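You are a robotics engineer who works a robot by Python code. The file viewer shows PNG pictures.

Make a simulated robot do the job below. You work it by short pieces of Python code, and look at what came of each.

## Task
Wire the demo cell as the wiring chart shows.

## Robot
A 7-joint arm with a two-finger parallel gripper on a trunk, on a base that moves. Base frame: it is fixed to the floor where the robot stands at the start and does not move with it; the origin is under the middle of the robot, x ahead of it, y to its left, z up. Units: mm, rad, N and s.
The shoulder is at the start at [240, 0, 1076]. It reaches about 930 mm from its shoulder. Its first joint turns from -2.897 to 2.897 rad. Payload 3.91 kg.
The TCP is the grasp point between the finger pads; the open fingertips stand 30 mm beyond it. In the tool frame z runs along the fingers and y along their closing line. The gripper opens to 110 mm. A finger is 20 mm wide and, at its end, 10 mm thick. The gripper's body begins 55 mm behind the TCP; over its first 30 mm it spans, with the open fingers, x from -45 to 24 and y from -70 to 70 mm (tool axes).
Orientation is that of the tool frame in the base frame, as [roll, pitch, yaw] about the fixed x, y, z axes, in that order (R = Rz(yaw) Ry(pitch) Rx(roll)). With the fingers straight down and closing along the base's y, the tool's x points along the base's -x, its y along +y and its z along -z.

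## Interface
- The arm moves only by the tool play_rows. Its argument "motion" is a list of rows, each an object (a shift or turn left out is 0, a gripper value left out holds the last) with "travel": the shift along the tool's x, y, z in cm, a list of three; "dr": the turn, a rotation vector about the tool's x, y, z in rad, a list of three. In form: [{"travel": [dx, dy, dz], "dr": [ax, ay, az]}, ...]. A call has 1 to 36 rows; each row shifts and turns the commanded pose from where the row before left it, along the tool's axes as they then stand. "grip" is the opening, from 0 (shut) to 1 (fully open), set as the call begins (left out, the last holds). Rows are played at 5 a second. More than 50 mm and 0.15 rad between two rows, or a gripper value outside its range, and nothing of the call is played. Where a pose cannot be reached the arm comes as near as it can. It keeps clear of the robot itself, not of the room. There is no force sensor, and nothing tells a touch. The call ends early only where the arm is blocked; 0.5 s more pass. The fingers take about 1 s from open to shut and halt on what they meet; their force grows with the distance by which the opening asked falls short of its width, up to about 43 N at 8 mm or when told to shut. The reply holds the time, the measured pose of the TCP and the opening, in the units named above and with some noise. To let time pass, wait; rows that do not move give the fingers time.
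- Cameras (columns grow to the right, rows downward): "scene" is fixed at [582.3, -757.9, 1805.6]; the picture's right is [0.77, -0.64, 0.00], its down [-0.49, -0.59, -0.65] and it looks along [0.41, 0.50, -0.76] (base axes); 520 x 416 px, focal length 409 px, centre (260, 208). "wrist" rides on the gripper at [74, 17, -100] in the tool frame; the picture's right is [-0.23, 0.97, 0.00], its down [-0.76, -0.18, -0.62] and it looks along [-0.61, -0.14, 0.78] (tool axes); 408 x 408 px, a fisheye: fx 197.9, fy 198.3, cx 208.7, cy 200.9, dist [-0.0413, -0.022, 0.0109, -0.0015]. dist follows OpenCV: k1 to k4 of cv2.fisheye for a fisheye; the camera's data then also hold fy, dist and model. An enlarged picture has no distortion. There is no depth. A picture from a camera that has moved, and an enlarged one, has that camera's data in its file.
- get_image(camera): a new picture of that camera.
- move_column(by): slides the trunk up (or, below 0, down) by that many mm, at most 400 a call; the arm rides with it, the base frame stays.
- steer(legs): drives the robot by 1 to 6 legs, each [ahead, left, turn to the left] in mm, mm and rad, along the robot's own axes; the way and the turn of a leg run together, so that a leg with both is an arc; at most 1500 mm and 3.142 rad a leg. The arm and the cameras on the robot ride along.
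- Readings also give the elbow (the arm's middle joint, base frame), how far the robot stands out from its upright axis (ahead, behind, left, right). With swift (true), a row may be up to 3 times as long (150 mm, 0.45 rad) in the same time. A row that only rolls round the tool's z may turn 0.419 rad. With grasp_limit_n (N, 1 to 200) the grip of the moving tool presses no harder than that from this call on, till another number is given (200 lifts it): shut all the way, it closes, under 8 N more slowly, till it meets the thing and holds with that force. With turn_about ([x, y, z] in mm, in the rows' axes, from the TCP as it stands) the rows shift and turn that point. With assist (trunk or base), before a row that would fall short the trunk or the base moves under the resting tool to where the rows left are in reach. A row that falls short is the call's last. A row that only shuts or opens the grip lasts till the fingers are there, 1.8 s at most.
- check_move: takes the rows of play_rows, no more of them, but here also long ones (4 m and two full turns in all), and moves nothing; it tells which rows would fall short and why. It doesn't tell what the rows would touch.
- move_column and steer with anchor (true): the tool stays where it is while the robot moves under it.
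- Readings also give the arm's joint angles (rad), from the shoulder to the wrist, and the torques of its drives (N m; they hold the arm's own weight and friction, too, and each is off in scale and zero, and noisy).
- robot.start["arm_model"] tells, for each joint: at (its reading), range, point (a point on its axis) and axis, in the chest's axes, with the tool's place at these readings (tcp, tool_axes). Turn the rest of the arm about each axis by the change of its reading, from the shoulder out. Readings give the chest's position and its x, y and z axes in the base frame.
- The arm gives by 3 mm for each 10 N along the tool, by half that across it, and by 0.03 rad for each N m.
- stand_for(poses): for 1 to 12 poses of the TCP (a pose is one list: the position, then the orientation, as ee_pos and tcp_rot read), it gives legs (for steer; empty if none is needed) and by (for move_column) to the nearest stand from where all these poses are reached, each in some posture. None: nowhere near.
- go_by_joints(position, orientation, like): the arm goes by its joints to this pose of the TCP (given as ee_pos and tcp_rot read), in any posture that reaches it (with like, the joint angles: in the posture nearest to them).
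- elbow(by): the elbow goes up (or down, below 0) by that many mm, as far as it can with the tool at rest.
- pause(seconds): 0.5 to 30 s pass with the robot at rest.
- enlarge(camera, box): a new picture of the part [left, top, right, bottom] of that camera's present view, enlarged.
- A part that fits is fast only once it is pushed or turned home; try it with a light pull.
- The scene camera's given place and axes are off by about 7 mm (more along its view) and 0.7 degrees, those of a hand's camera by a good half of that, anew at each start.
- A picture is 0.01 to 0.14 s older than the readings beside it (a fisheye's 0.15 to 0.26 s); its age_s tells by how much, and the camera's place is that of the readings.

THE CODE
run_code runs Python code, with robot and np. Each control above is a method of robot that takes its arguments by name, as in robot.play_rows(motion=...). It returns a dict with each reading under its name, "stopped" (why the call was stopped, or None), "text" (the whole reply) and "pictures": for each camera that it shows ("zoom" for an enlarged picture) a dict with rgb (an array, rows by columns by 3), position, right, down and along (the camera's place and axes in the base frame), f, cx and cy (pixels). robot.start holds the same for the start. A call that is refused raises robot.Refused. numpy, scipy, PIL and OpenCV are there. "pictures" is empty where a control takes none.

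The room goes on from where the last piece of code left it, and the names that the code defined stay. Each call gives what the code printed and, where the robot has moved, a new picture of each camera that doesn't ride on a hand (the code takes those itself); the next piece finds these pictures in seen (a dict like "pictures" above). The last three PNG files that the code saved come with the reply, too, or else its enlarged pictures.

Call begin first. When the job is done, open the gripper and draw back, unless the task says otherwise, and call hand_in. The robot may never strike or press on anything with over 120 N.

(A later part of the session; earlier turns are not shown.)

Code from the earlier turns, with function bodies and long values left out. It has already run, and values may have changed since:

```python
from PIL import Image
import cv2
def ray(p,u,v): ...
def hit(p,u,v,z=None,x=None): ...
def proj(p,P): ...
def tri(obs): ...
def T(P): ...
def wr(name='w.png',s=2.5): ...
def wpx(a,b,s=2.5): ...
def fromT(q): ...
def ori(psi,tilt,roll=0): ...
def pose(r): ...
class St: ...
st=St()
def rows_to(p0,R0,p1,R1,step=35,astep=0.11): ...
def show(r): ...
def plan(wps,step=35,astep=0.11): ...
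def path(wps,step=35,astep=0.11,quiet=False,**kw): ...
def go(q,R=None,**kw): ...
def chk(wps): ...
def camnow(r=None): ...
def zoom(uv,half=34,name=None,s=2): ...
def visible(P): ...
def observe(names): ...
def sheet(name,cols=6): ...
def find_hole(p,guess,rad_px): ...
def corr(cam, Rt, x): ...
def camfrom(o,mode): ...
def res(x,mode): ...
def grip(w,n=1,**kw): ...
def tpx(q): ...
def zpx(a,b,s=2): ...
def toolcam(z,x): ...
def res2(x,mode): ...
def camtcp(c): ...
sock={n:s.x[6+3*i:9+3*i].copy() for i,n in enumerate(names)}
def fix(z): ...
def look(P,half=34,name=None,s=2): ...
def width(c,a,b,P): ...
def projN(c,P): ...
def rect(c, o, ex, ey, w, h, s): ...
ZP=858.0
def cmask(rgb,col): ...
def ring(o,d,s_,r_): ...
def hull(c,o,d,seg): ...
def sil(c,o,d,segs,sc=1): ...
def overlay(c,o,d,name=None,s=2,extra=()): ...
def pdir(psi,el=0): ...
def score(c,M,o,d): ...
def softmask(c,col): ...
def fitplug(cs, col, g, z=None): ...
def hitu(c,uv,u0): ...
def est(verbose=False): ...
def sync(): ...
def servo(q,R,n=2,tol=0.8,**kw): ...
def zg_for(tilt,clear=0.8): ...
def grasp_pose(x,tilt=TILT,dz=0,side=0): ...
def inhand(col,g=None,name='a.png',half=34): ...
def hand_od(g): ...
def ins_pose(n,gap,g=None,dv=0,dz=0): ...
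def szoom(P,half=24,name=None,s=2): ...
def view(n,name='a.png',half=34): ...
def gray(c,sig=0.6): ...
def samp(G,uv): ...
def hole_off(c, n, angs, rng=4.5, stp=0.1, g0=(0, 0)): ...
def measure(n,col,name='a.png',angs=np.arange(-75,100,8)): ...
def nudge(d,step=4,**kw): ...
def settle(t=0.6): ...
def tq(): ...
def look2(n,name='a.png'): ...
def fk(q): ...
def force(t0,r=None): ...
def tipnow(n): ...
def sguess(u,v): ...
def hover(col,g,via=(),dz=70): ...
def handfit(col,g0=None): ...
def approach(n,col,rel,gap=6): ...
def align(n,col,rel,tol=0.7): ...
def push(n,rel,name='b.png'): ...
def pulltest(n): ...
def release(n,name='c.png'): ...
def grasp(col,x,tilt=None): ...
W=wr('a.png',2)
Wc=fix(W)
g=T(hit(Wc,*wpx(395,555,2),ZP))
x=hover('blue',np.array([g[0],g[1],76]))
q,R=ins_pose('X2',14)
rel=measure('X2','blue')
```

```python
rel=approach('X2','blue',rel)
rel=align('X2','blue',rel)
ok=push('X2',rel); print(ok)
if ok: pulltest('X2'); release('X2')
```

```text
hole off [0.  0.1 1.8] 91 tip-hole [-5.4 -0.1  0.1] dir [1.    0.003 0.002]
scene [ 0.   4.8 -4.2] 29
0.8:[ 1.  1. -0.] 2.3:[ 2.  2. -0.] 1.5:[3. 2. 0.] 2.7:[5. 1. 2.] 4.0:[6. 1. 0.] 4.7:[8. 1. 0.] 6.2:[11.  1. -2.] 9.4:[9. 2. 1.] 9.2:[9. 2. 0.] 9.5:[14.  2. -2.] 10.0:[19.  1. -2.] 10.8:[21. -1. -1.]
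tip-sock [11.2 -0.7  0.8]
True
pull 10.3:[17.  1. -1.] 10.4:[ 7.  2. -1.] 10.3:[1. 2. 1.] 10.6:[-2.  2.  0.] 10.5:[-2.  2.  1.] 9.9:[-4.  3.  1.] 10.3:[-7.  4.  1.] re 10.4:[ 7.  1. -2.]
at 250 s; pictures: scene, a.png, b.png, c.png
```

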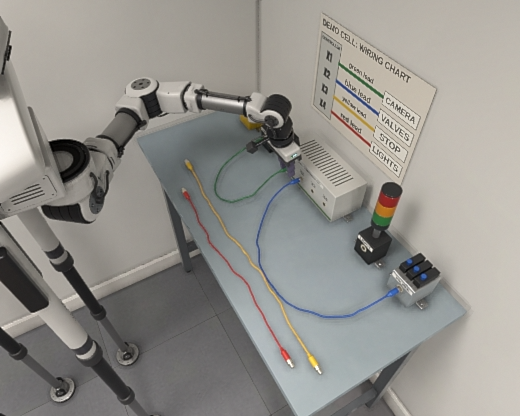

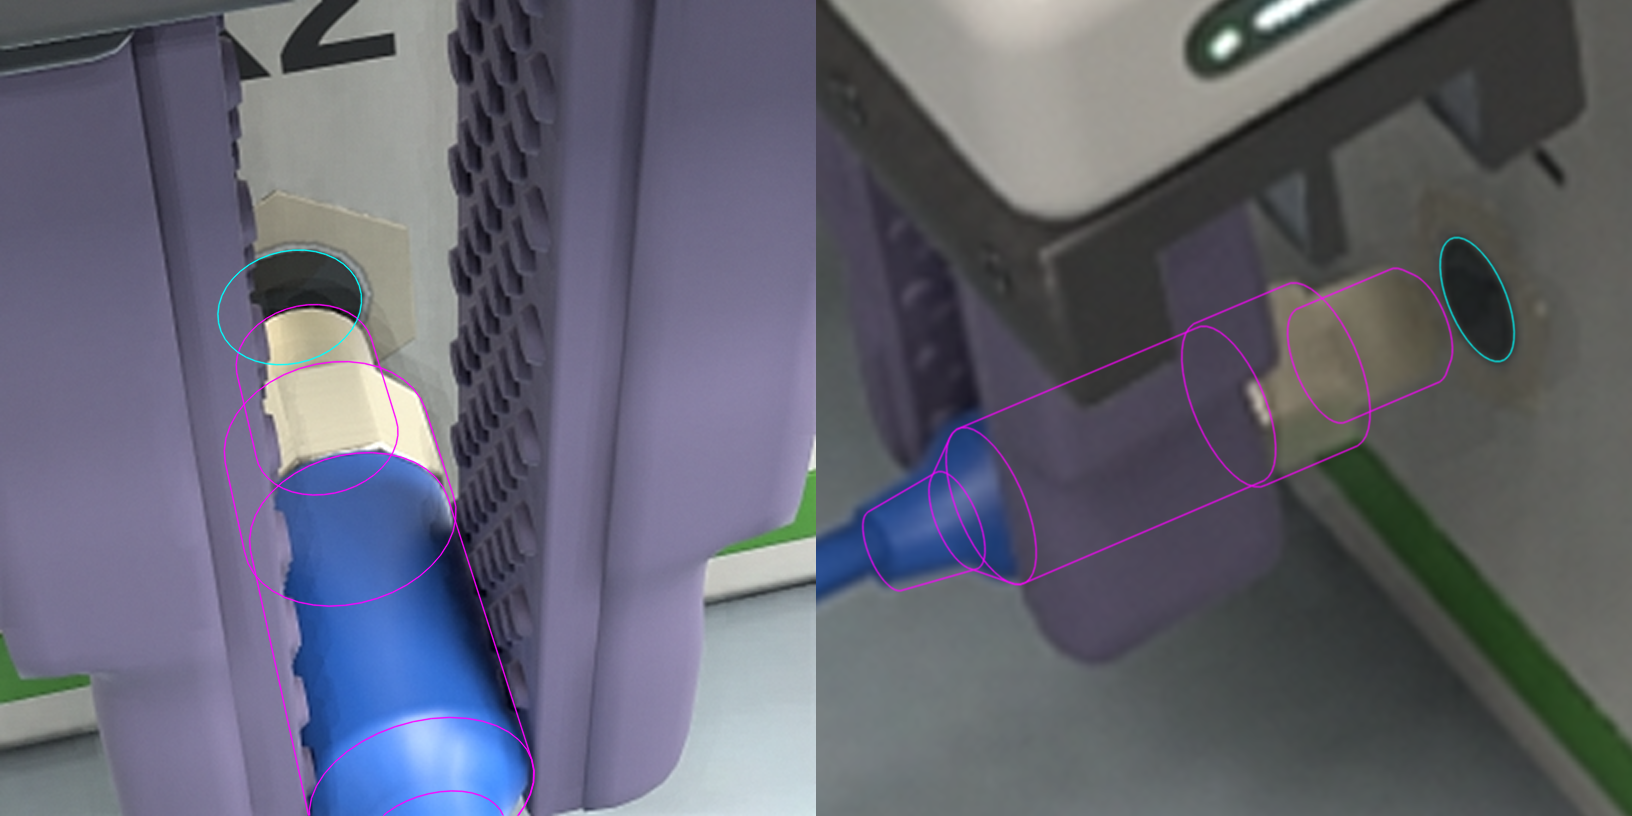

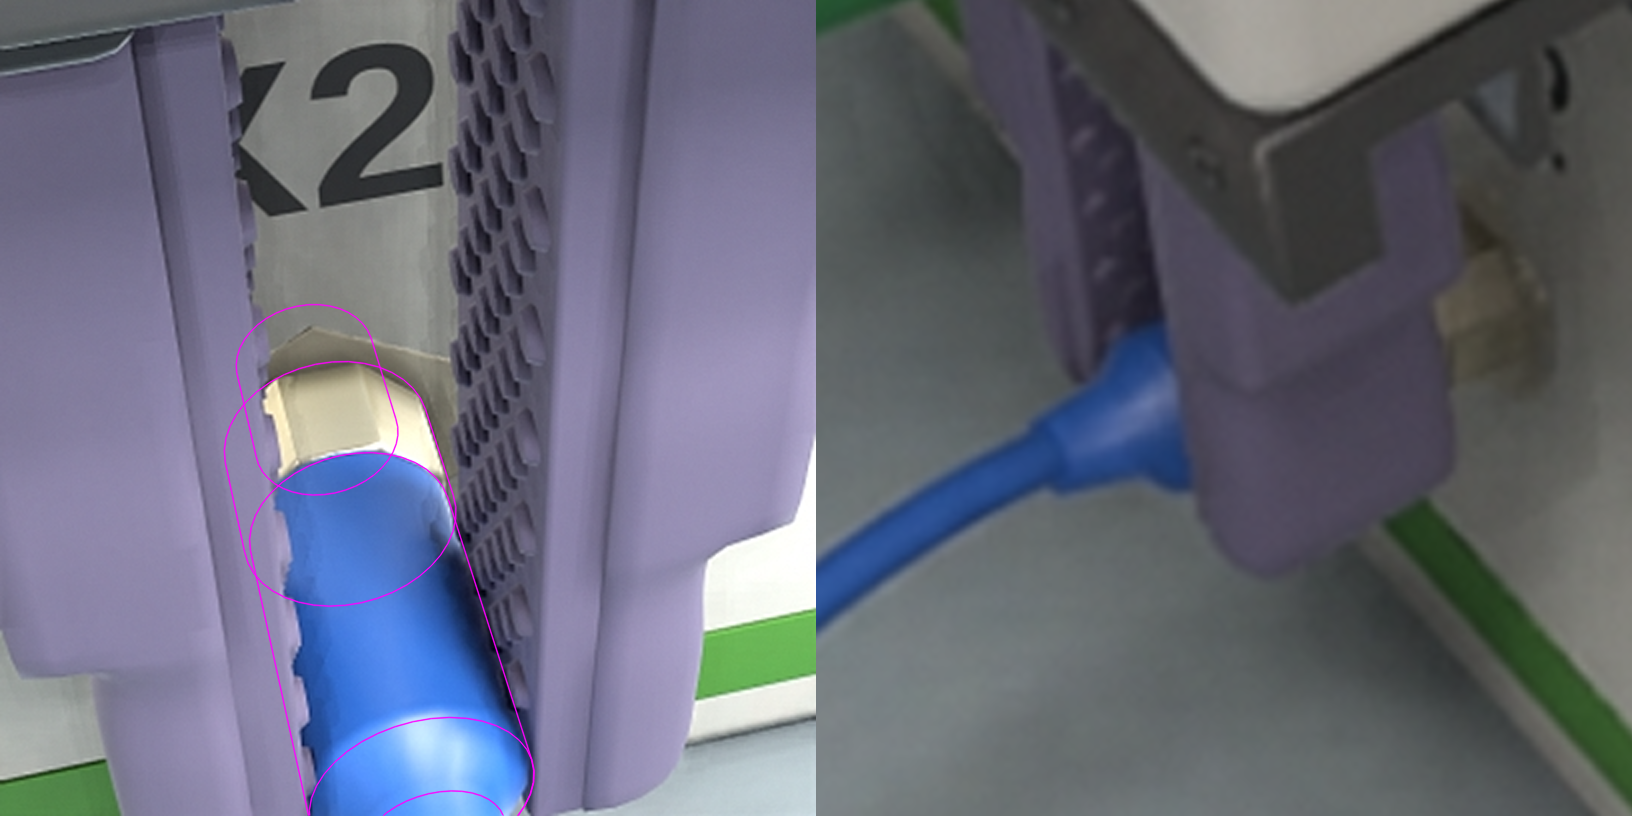

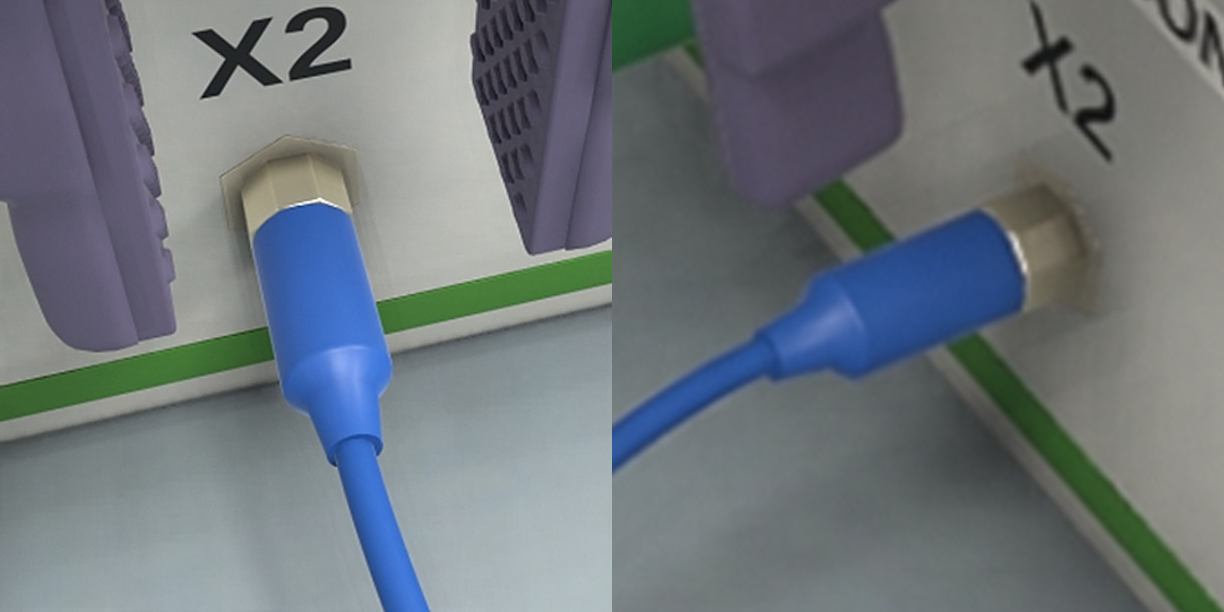

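```python
g=sguess(313.5,362)+[0,8,0]; print(g); grip(32)
go([1010,-200,990],ori(-60,12)); settle(); sync()
look([1000,-170,853],70,'b.png',2)
x=hover('yellow',np.array([g[0],g[1],-90]))
```

```text
[ 982.794 -405.837  852.   ]
t=254.0 T [1013.9 -205.   984.5] err [ 3.9 -5.  -5.5] rerr [ 0.007 -0.006  0.001] g 32.2 elb [ 988.  192. 1144.] q [-0.46  1.55  1.47  2.12 -1.48 -1.51 -0.62] 
t=256.3 T [ 980.1 -399.   953.3] err [-2.7  0.7  0.1] rerr [ 0.004  0.004 -0.   ] g 32.2 elb [1006.   -1. 1126.] q [ 0.07  1.5   1.49  1.68 -1.48 -1.45 -0.17] 
fit [ 983.47  -409.638  -90.398]
servo err [ 1.4  1.1 -0.5] [0.002 0.006 0.001]
fit [ 985.639 -409.898  -90.334]
at 259 s; pictures: scene, b.png, a.png
```

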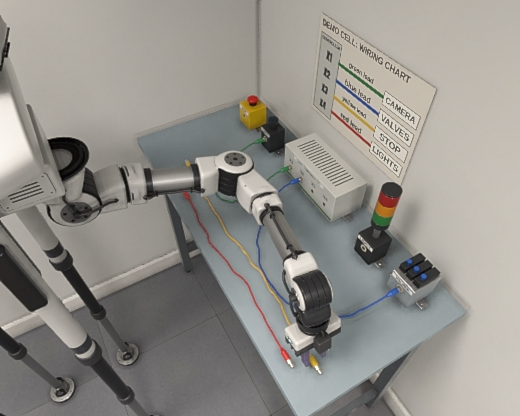

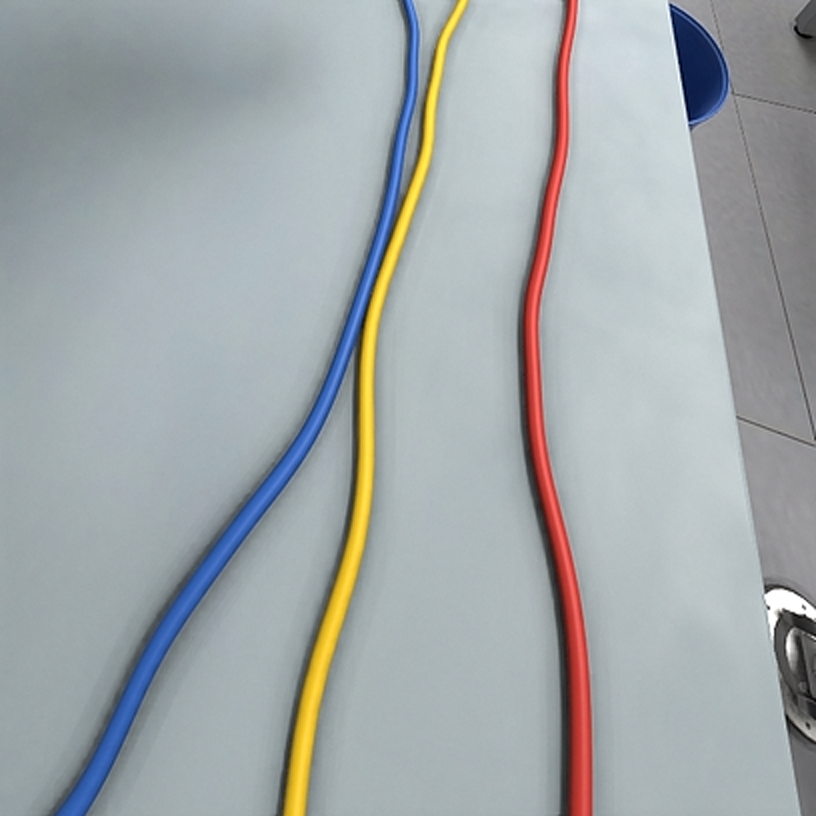

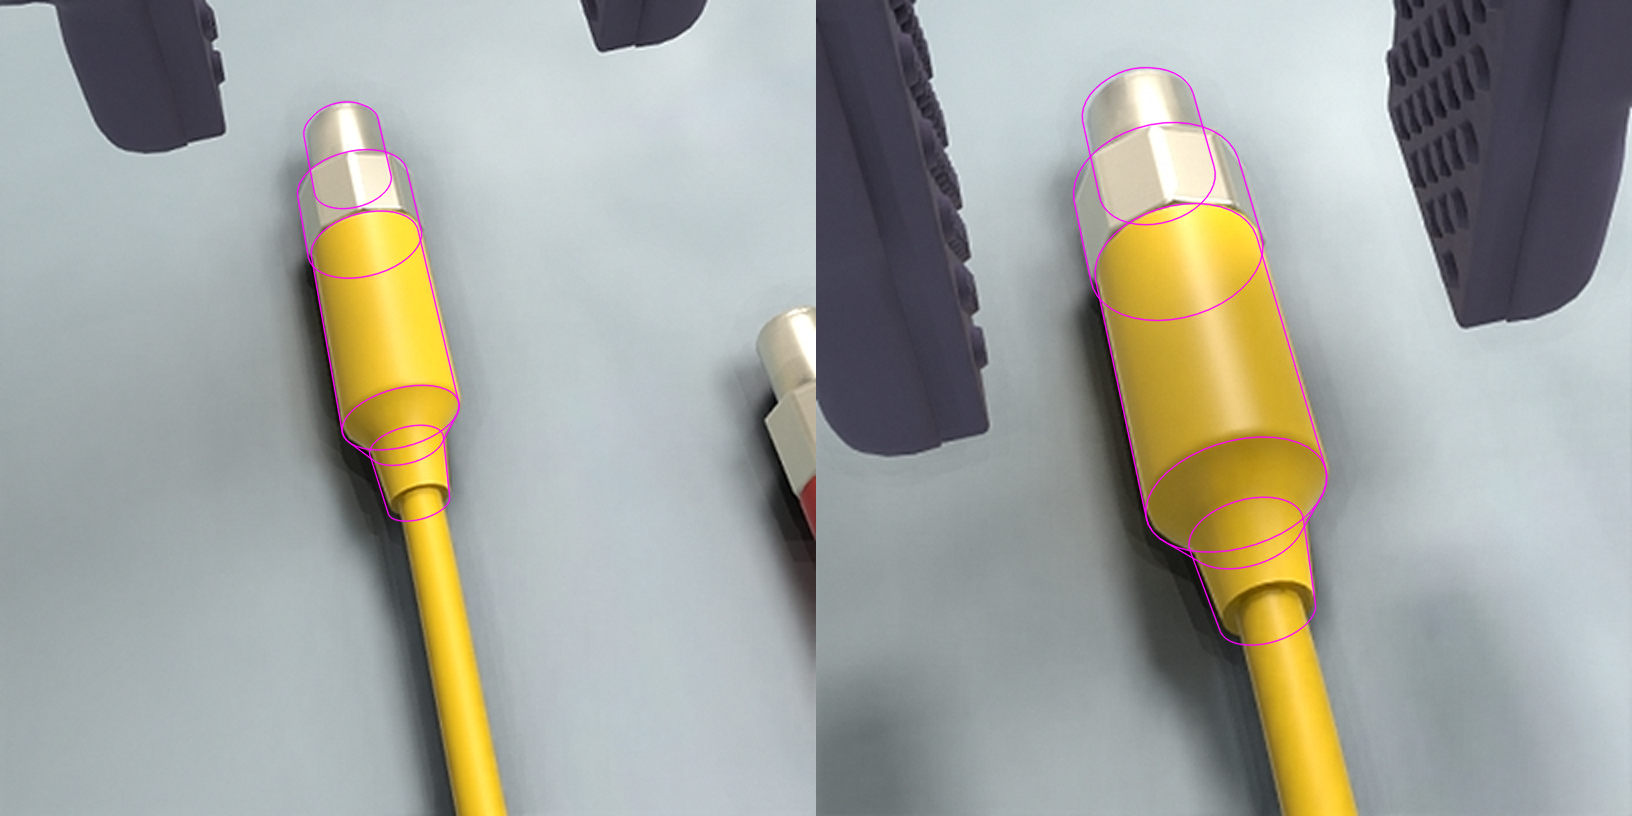

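```python
grasp('yellow',x)
path([([990,-365,1040],ori(-80,12)),([1090,-280,1050],ori(-40,12)),([1165,-150,1000],ori(10,12))],step=22,astep=0.1)
```

```text
in tool before closing [ 0.9 -0.  25.5] [ 984.406 -410.437  -90.455]
width 12.8
g [ 0.8  0.  25.6 12.   0. ]
t=269.5 T [1163.9 -151.2  999.2] err [-1.1 -1.2 -0.8] rerr [ 0.005 -0.003  0.003] g 12.8 elb [ 998.  175. 1148.] q [-0.41  1.57  1.42  1.72 -1.38 -1.7  -1.46]
at 269 s; pictures: scene, b.png
```

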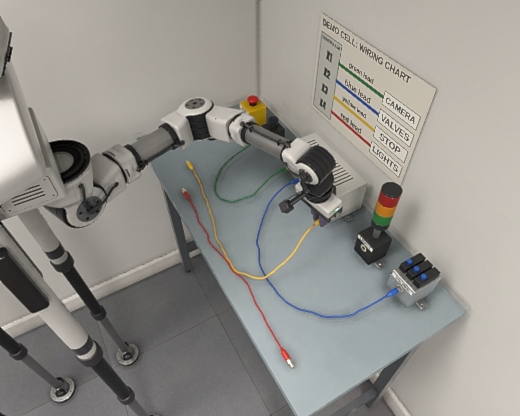

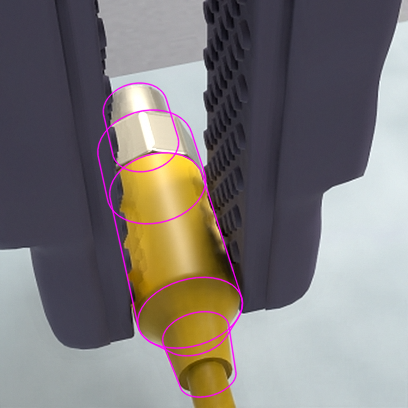

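```python
def scz(box,name,s=1.5):
    r=robot.enlarge(camera='scene',box=box); z=r['pictures']['zoom']; Image.fromarray(cv2.resize(z['rgb'],None,fx=s,fy=s,interpolation=cv2.INTER_CUBIC)).save(name); return z
scz([160,170,360,330],'a.png')
path([([1195,-110,985],ori(40,12)),([1205,-50,965],ori(45,12))],step=15,astep=0.1); settle()
scz([160,170,360,330],'b.png')
```

```text
t=272.2 T [1205.5  -50.2  967.1] err [ 0.5 -0.2  2.1] rerr [-0.001  0.001 -0.006] g 12.8 elb [ 976.  219. 1128.] q [-0.55  1.52  1.47  1.64 -1.32 -1.74 -1.84]
at 273 s; pictures: scene, a.png, b.png
```

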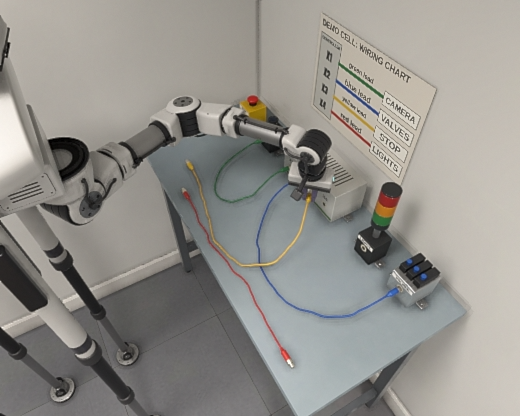

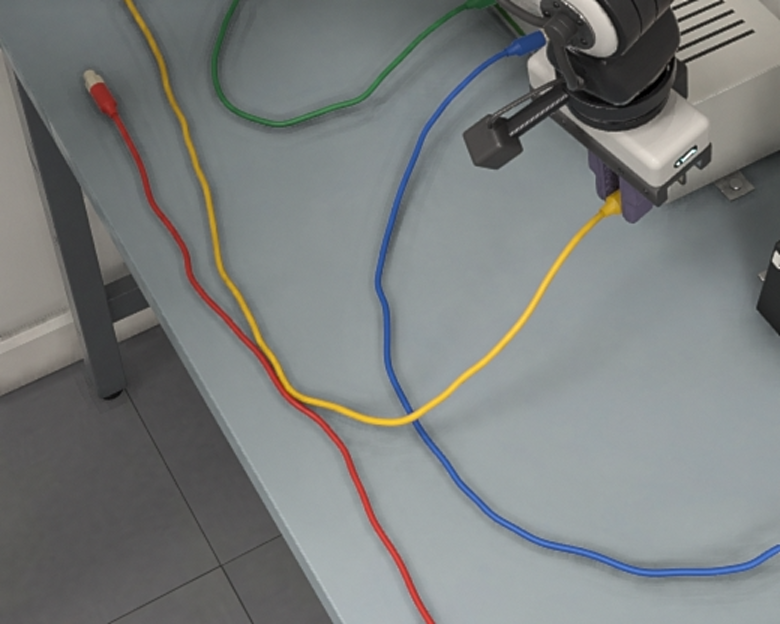

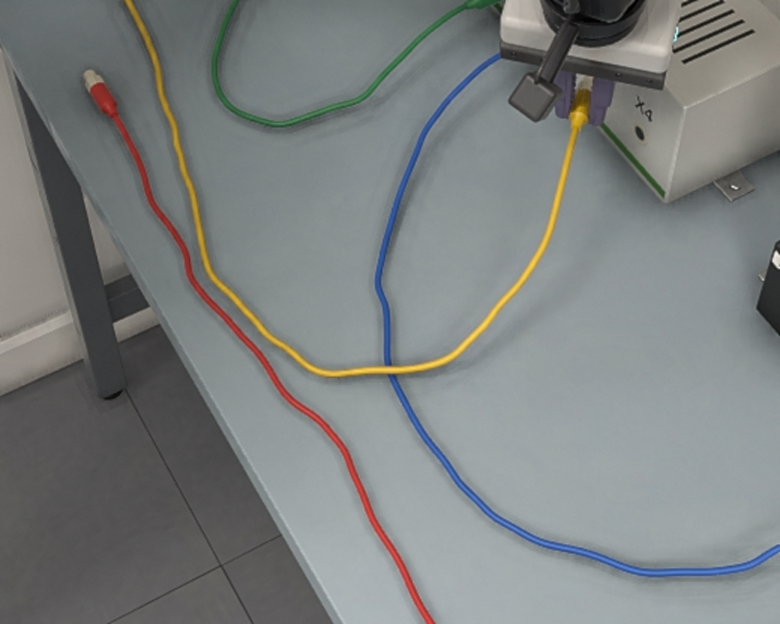

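```python
q,R=ins_pose('X3',14)
path([([1203,-10,945],ori(22,12)),(q+[-3,0,5],R)],step=12,astep=0.08)
servo(q,R,step=12); settle(); rel=measure('X3','yellow')
```

```text
t=275.3 T [1206.6    5.2  928.4] err [ 1.8 -0.3  2.1] rerr [ 0.003 -0.004  0.007] g 12.8 elb [ 936.  282. 1105.] q [-0.76  1.44  1.51  1.76 -1.28 -1.53 -0.99] 
servo err [0.1 0.3 0. ] [0.005 0.004 0.007]
hole off [ 0.  -0.9 -0.4] 91 tip-hole [-14.2   1.6   0.7] dir [ 1.     0.013 -0.003]
scene [ 0.   3.4 -4. ] 36
at 277 s; pictures: scene, a.png
```

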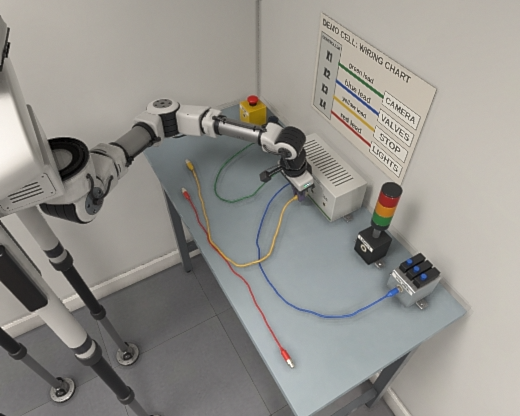

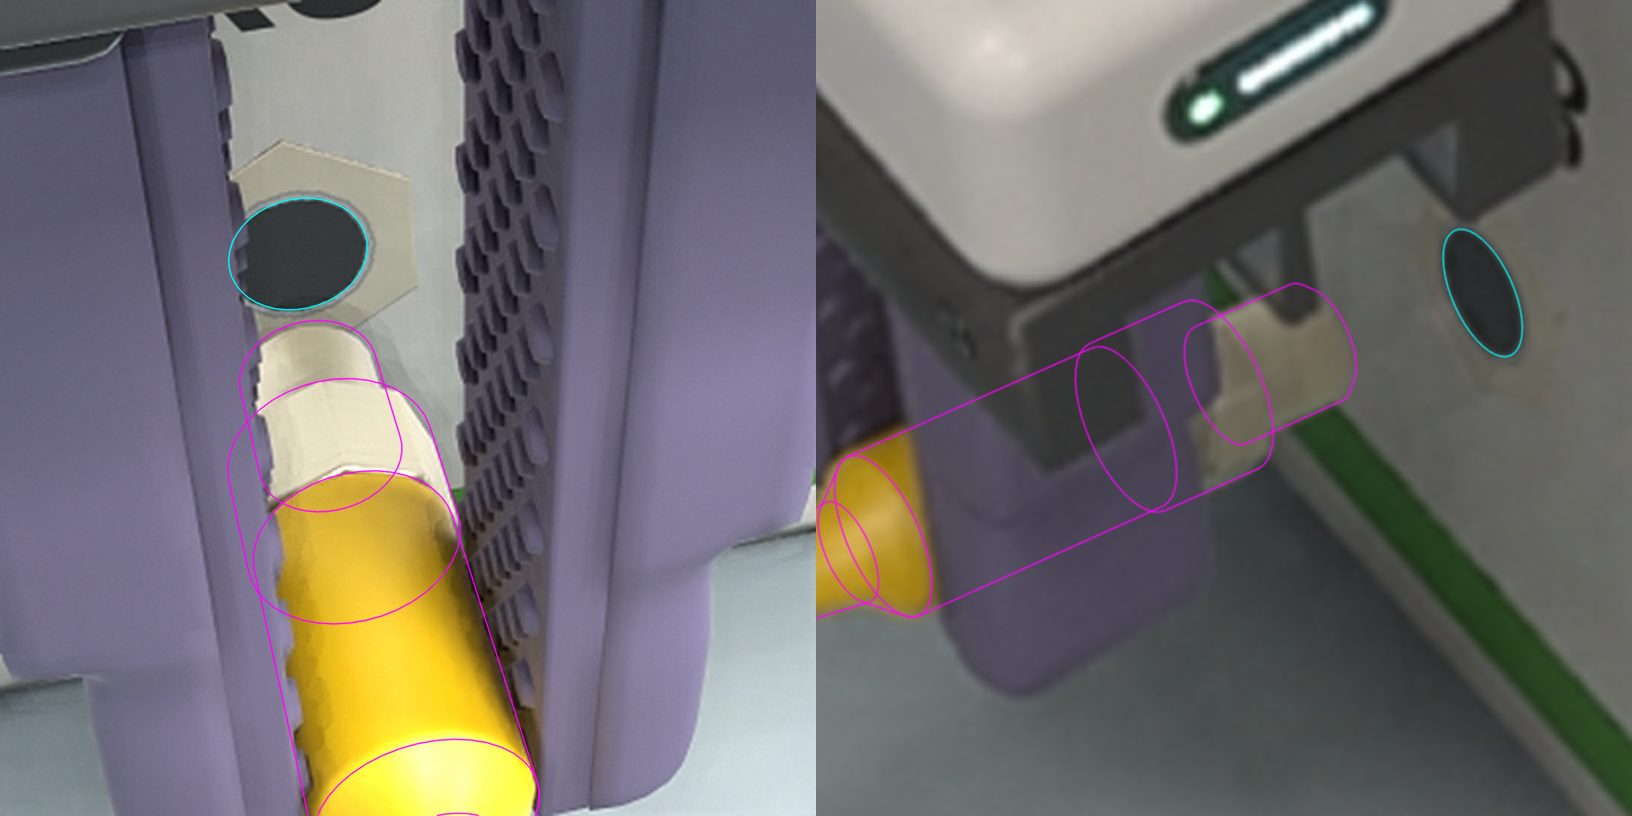

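```python
rel=approach('X3','yellow',rel*[1,0.8,0.6])
rel=align('X3','yellow',rel)
ok=push('X3',rel); print(ok)
if ok: pulltest('X3'); release('X3')
```

```text
hole off [ 0.   0.2 -0. ] 91 tip-hole [-6.3 -0.1  0.3] dir [ 1.     0.013 -0.003]
scene [ 0.   3.4 -4. ] 33
-0.0:[-0. -0.  0.] 1.8:[0. 1. 0.] 2.9:[ 3. -0.  0.] 3.6:[4. 1. 0.] 5.6:[6. 1. 2.] 6.2:[ 8. -0. -0.] 6.6:[10. -1.  0.] 8.4:[ 9. -0.  0.] 9.7:[9. 1. 0.] 10.5:[11.  1. -2.] 10.9:[16.  0.  0.] 11.2:[21. -1.  0.] 10.7:[24. -2.  0.]
tip-sock [10.6 -0.2 -1.2]
True
pull 11.6:[15. -1.  1.] 11.3:[ 9.  1. -0.] 10.6:[1. 2. 2.] 11.2:[-5.  3.  0.] re 11.2:[13.  0.  1.]
at 303 s; pictures: scene, a.png, b.png, c.png
```

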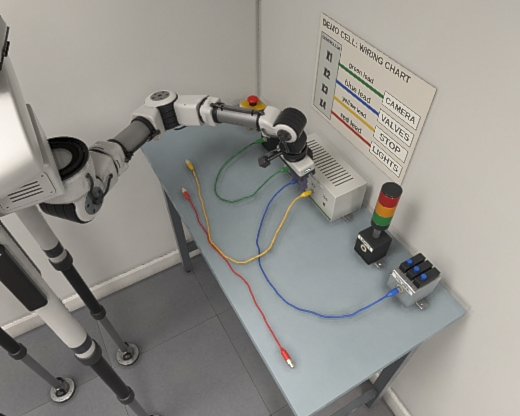

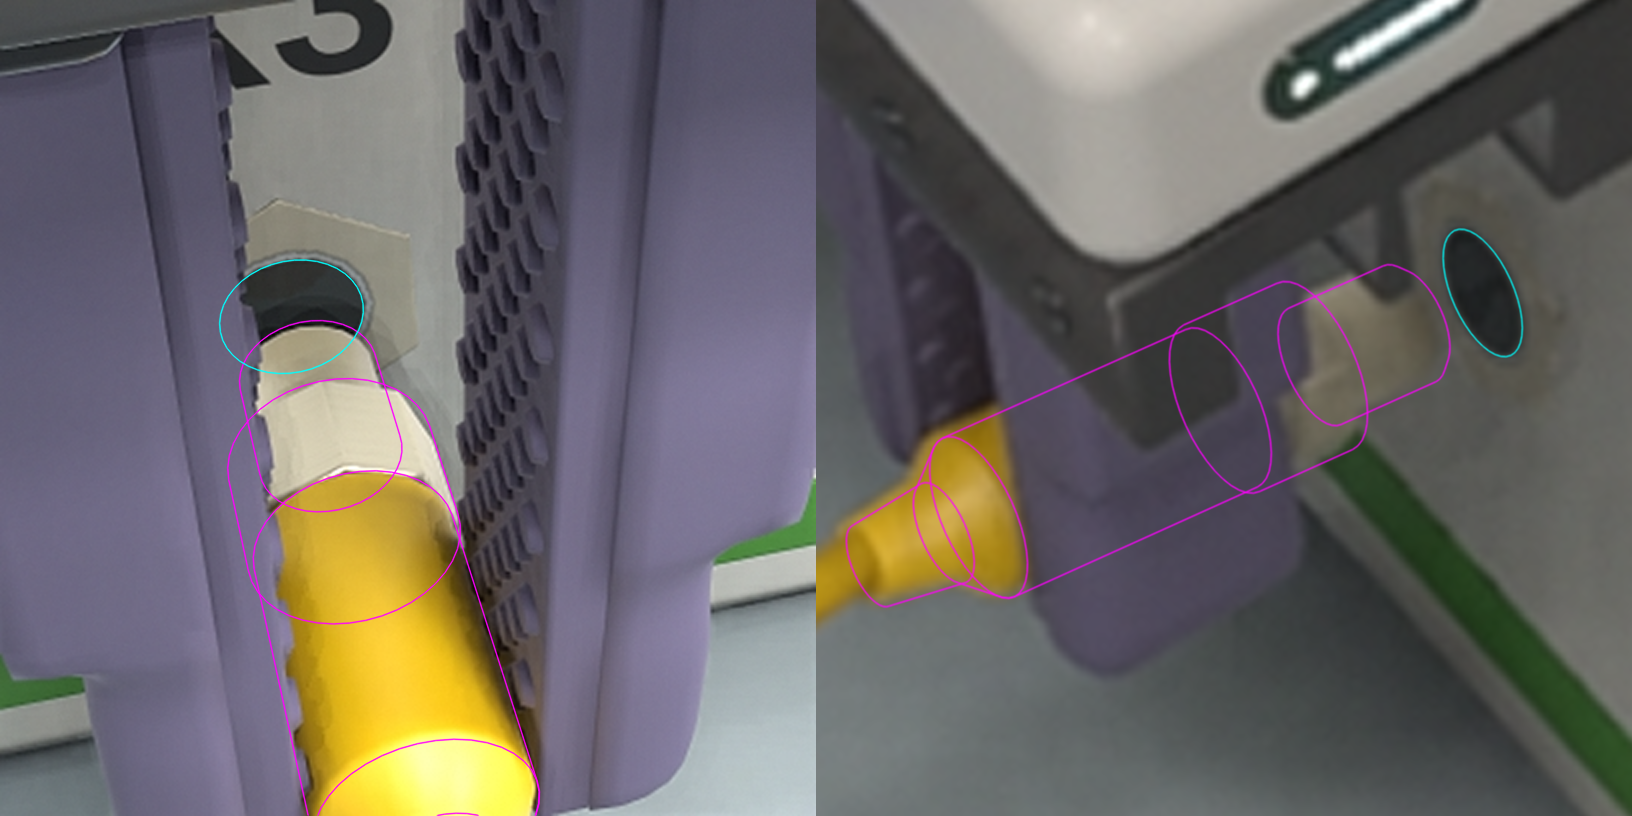

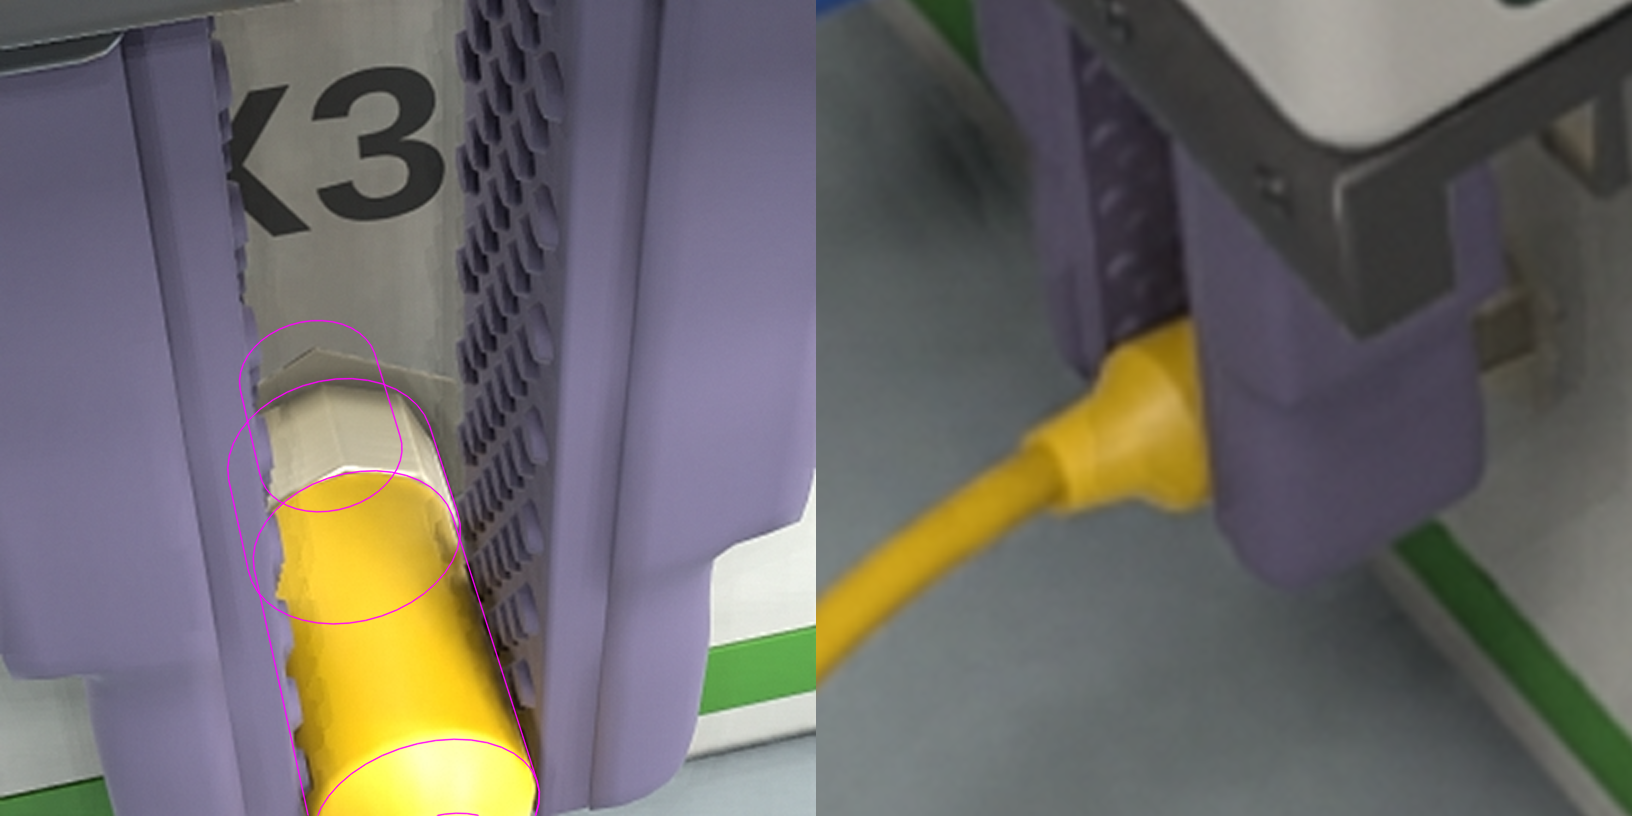

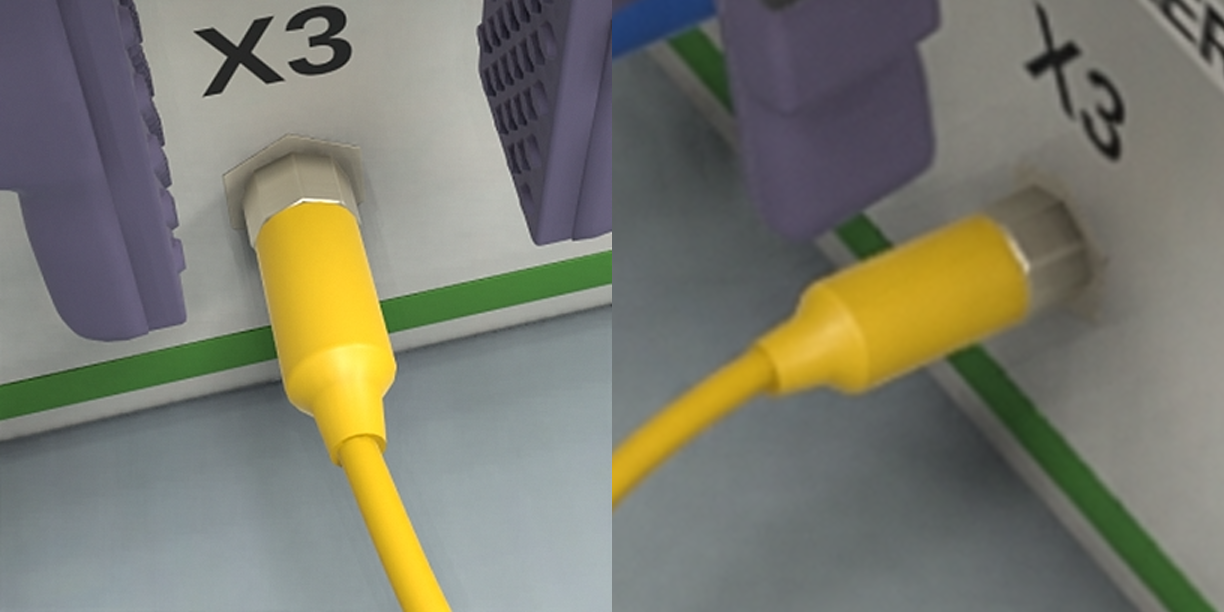

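```python
g=sguess(190.5,166.5); print(g); grip(34)
x=hover('yellow',np.array([g[0],g[1],82]),via=[([1120,60,1010],ori(20,12)),([1010,280,1000],ori(80,12))])
```

```text
[992.635 328.207 852.   ]
t=307.9 T [993.8 322.7 950.4] err [ 2.   0.6 -2.8] rerr [-0.003  0.004  0.001] g 34.2 elb [ 660.  427. 1153.] q [-1.66  1.58  1.58  2.16 -1.38 -1.64 -1.93] 
fit [994.341 326.794  89.521]
servo err [-0.5 -0.   0.6] [-0.003  0.003  0.006]
fit [993.648 327.336  89.411]
at 311 s; pictures: scene, a.png
```

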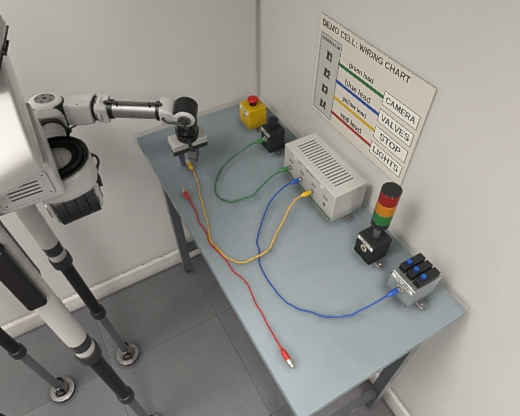

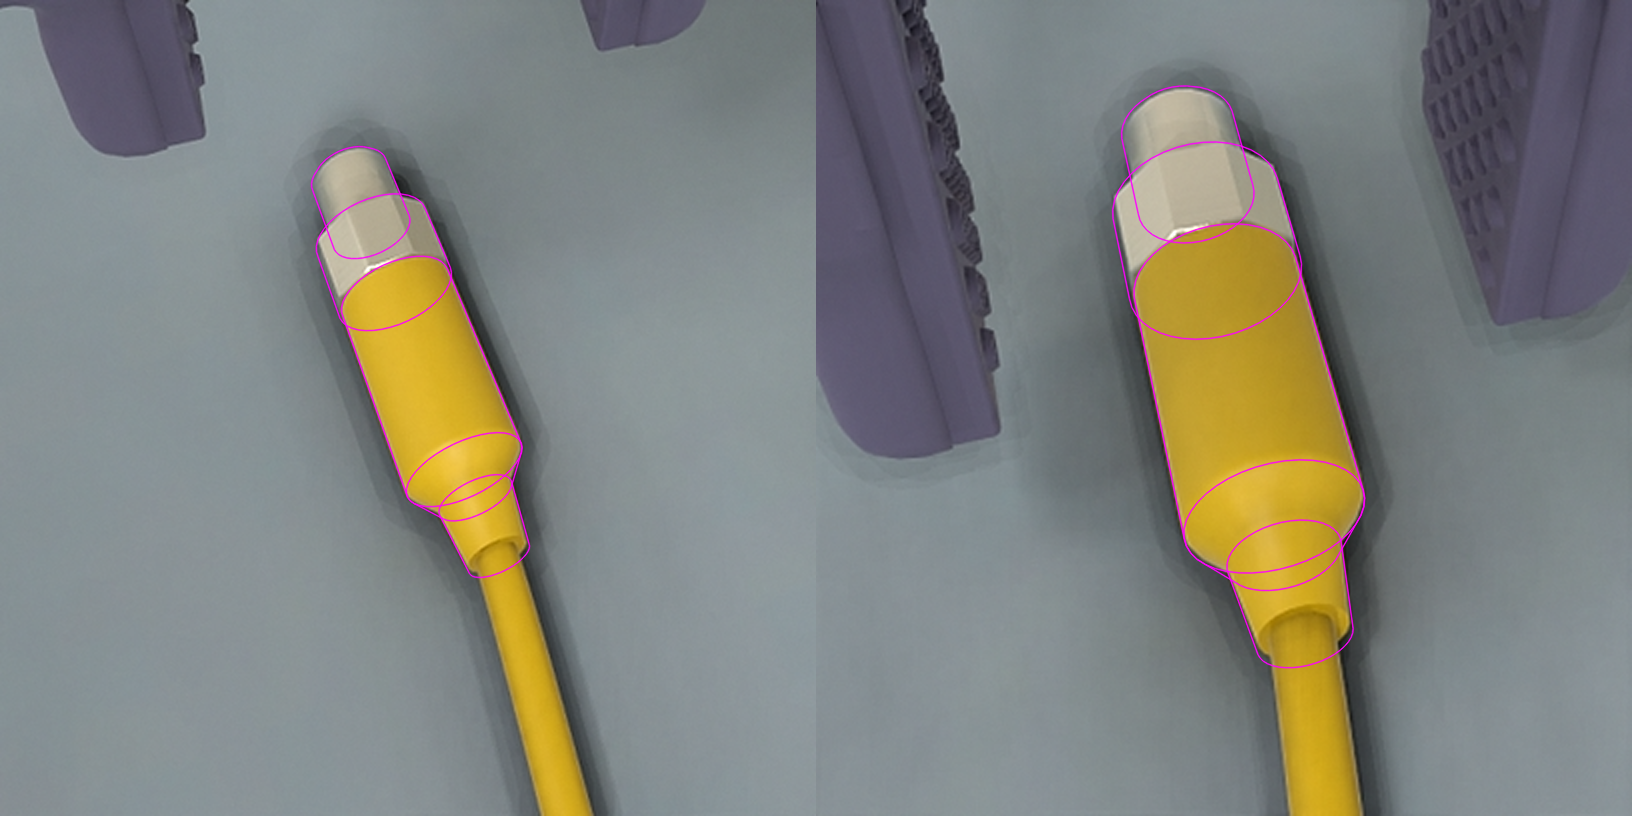

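```python
grasp('yellow',x)
q,R=ins_pose('STOP',14)
path([([1040,375,975],ori(60,12)),([1125,425,965],ori(20,12)),(q+[-20,0,8],R)],step=20,astep=0.1)
servo(q,R,step=12); settle(); rel=measure('STOP','yellow')
zs=szoom(sock['STOP']+[0,0,45],36,'c.png',2); zs=dict(zs); zs['position']=st.cs['position']
```

```text
in tool before closing [-0.4  0.3 26.1] [993.824 326.856  89.323]
width 12.2
g [-0.3  0.  25.9 12.   0. ]
t=320.3 T [1184.3  435.2  926.1] err [-0.2  0.1 -2.9] rerr [0.002 0.003 0.006] g 12.2 elb [ 783.  400. 1116.] q [-1.3   1.45  1.5   1.3  -1.44 -1.4  -0.01] 
servo err [0.6 0.3 0.7] [ 0.001  0.003 -0.004]
hole off [ 0.   0.9 -0.1] 89 tip-hole [-13.9  -0.2   0.6] dir [ 1.     0.003 -0.003]
scene [ 0.   9.4 -6.6] 25
at 322 s; pictures: scene, b.png, a.png, c.png
```

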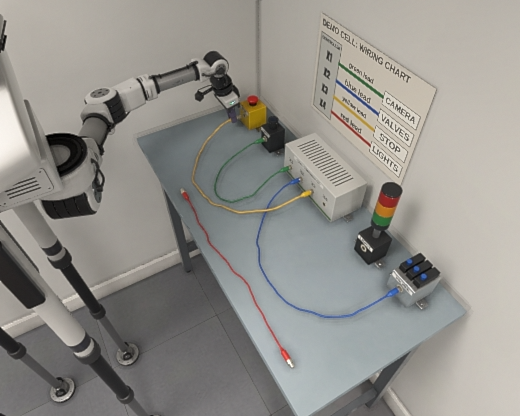

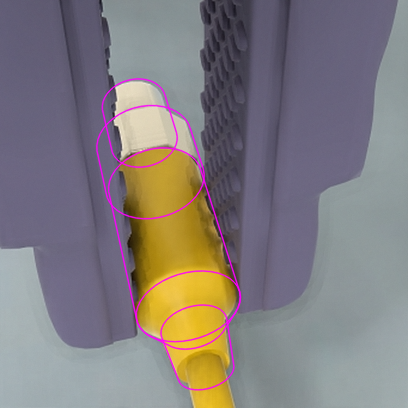

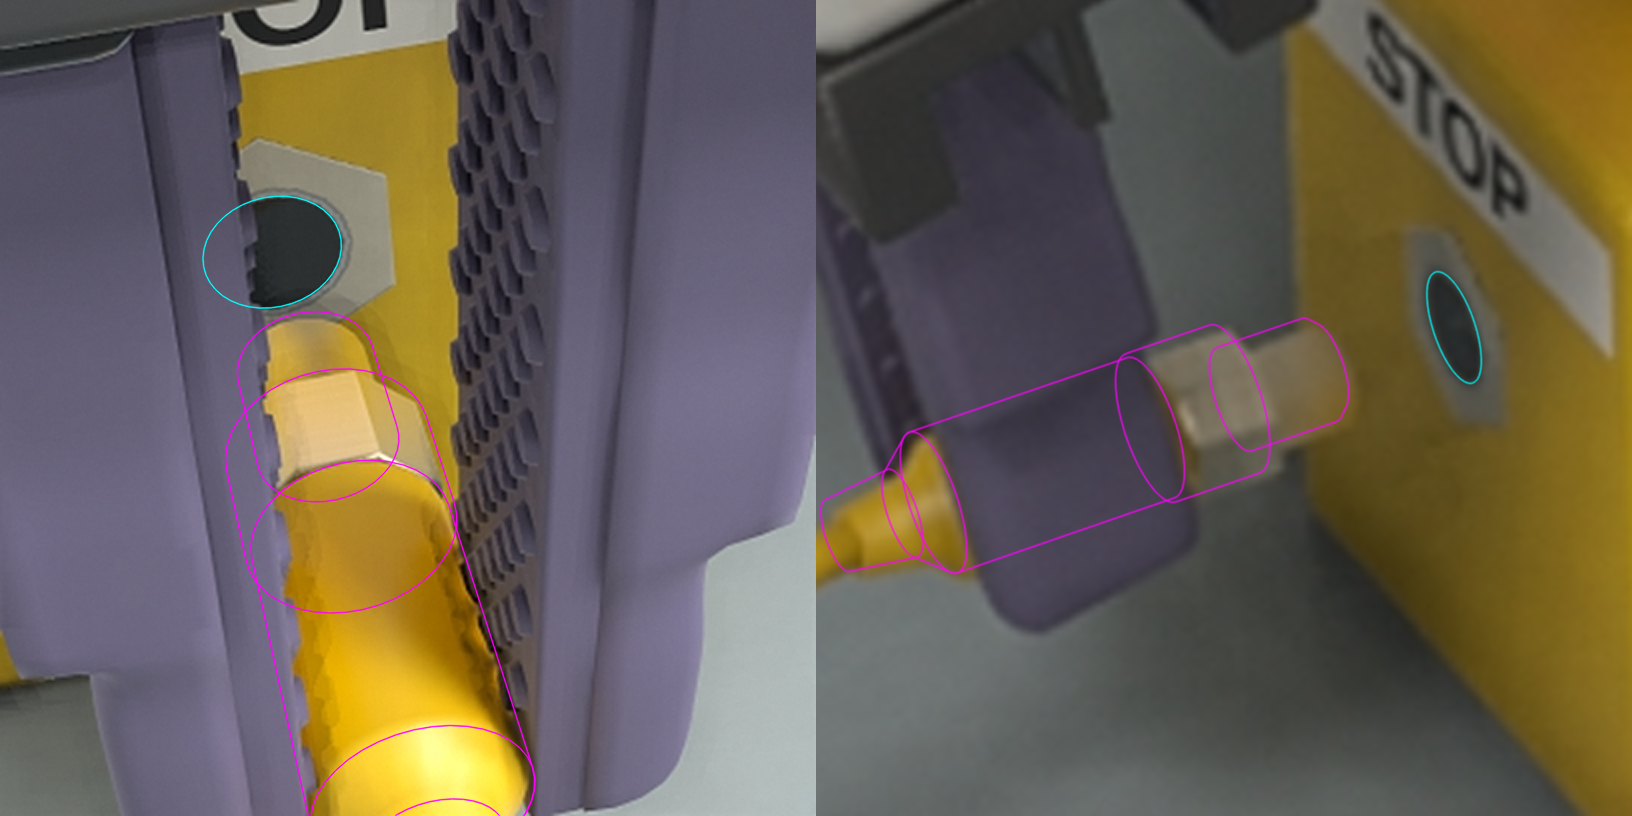

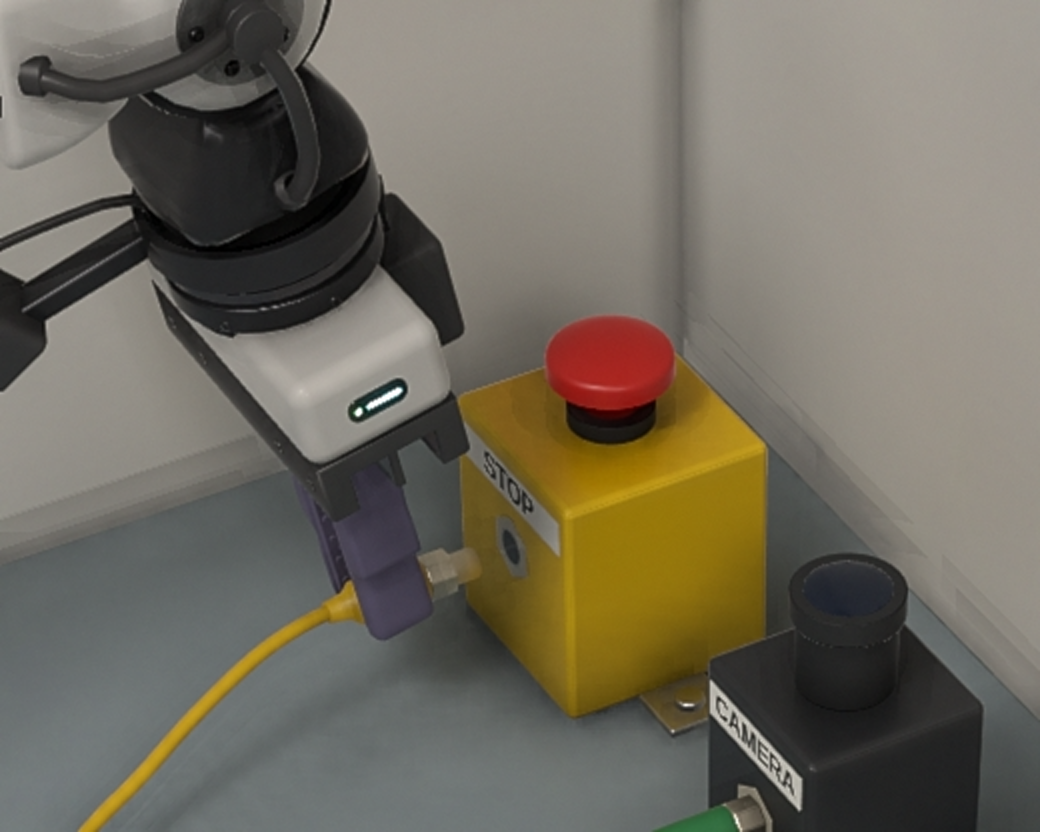

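```python
st.g=np.array([-0.3,0,26.3,12,0])
rel=approach('STOP','yellow',np.array([-13.5,-0.2,0.1]))
rel=align('STOP','yellow',rel)
ok=push('STOP',rel); print(ok)
zs=szoom(sock['STOP']+[0,0,45],36,'d.png',2); zs=dict(zs); zs['position']=st.cs['position']; pz=est()
if ok: pulltest('STOP'); release('STOP')
```

```text
hole off [ 0.   0.1 -0.1] 86 tip-hole [-7.  -1.4 -1.1] dir [ 1.     0.002 -0.003]
scene [ 0.   9.4 -6.6] 22
hole off [ 0.  -0.   0.5] 91 tip-hole [-5.   0.3 -0.9] dir [ 1.     0.004 -0.001]
scene [ 0.   9.4 -6.6] 21
hole off [ 0.  -0.1 -0.7] 88 tip-hole [-5.8  0.3  0.7] dir [ 1.     0.002 -0.003]
scene [ 0.   9.4 -6.8] 21
hole off [ 0.  -0.2  1.1] 91 tip-hole [-4.  -0.1 -0.1] dir [ 1.     0.003 -0.001]
scene [ 0.   9.4 -6.8] 20
-0.7:[ 0.  1. -1.] 0.4:[2. 2. 0.] 1.9:[ 4.  2. -0.] 3.4:[ 5.  3. -0.] 4.3:[ 8.  3. -0.] 5.1:[10.  3. -0.] 4.3:[12.  4. -0.] 8.7:[9. 3. 0.] 9.2:[9. 4. 0.] 9.2:[15.  3. -0.] 8.6:[19.  4. -0.] 9.1:[25.  5. -1.]
tip-sock [8.9 0.5 0.5]
True
pull 9.1:[18.  5. -1.] 9.6:[10.  3. -0.] 10.2:[ 2. -0.  0.] 9.1:[-2.  0. -1.] 9.1:[-4.  1.  1.] 9.2:[-8. -0.  1.] re 9.7:[7. 4. 1.]
at 352 s; pictures: scene, b.png, d.png, c.png
```

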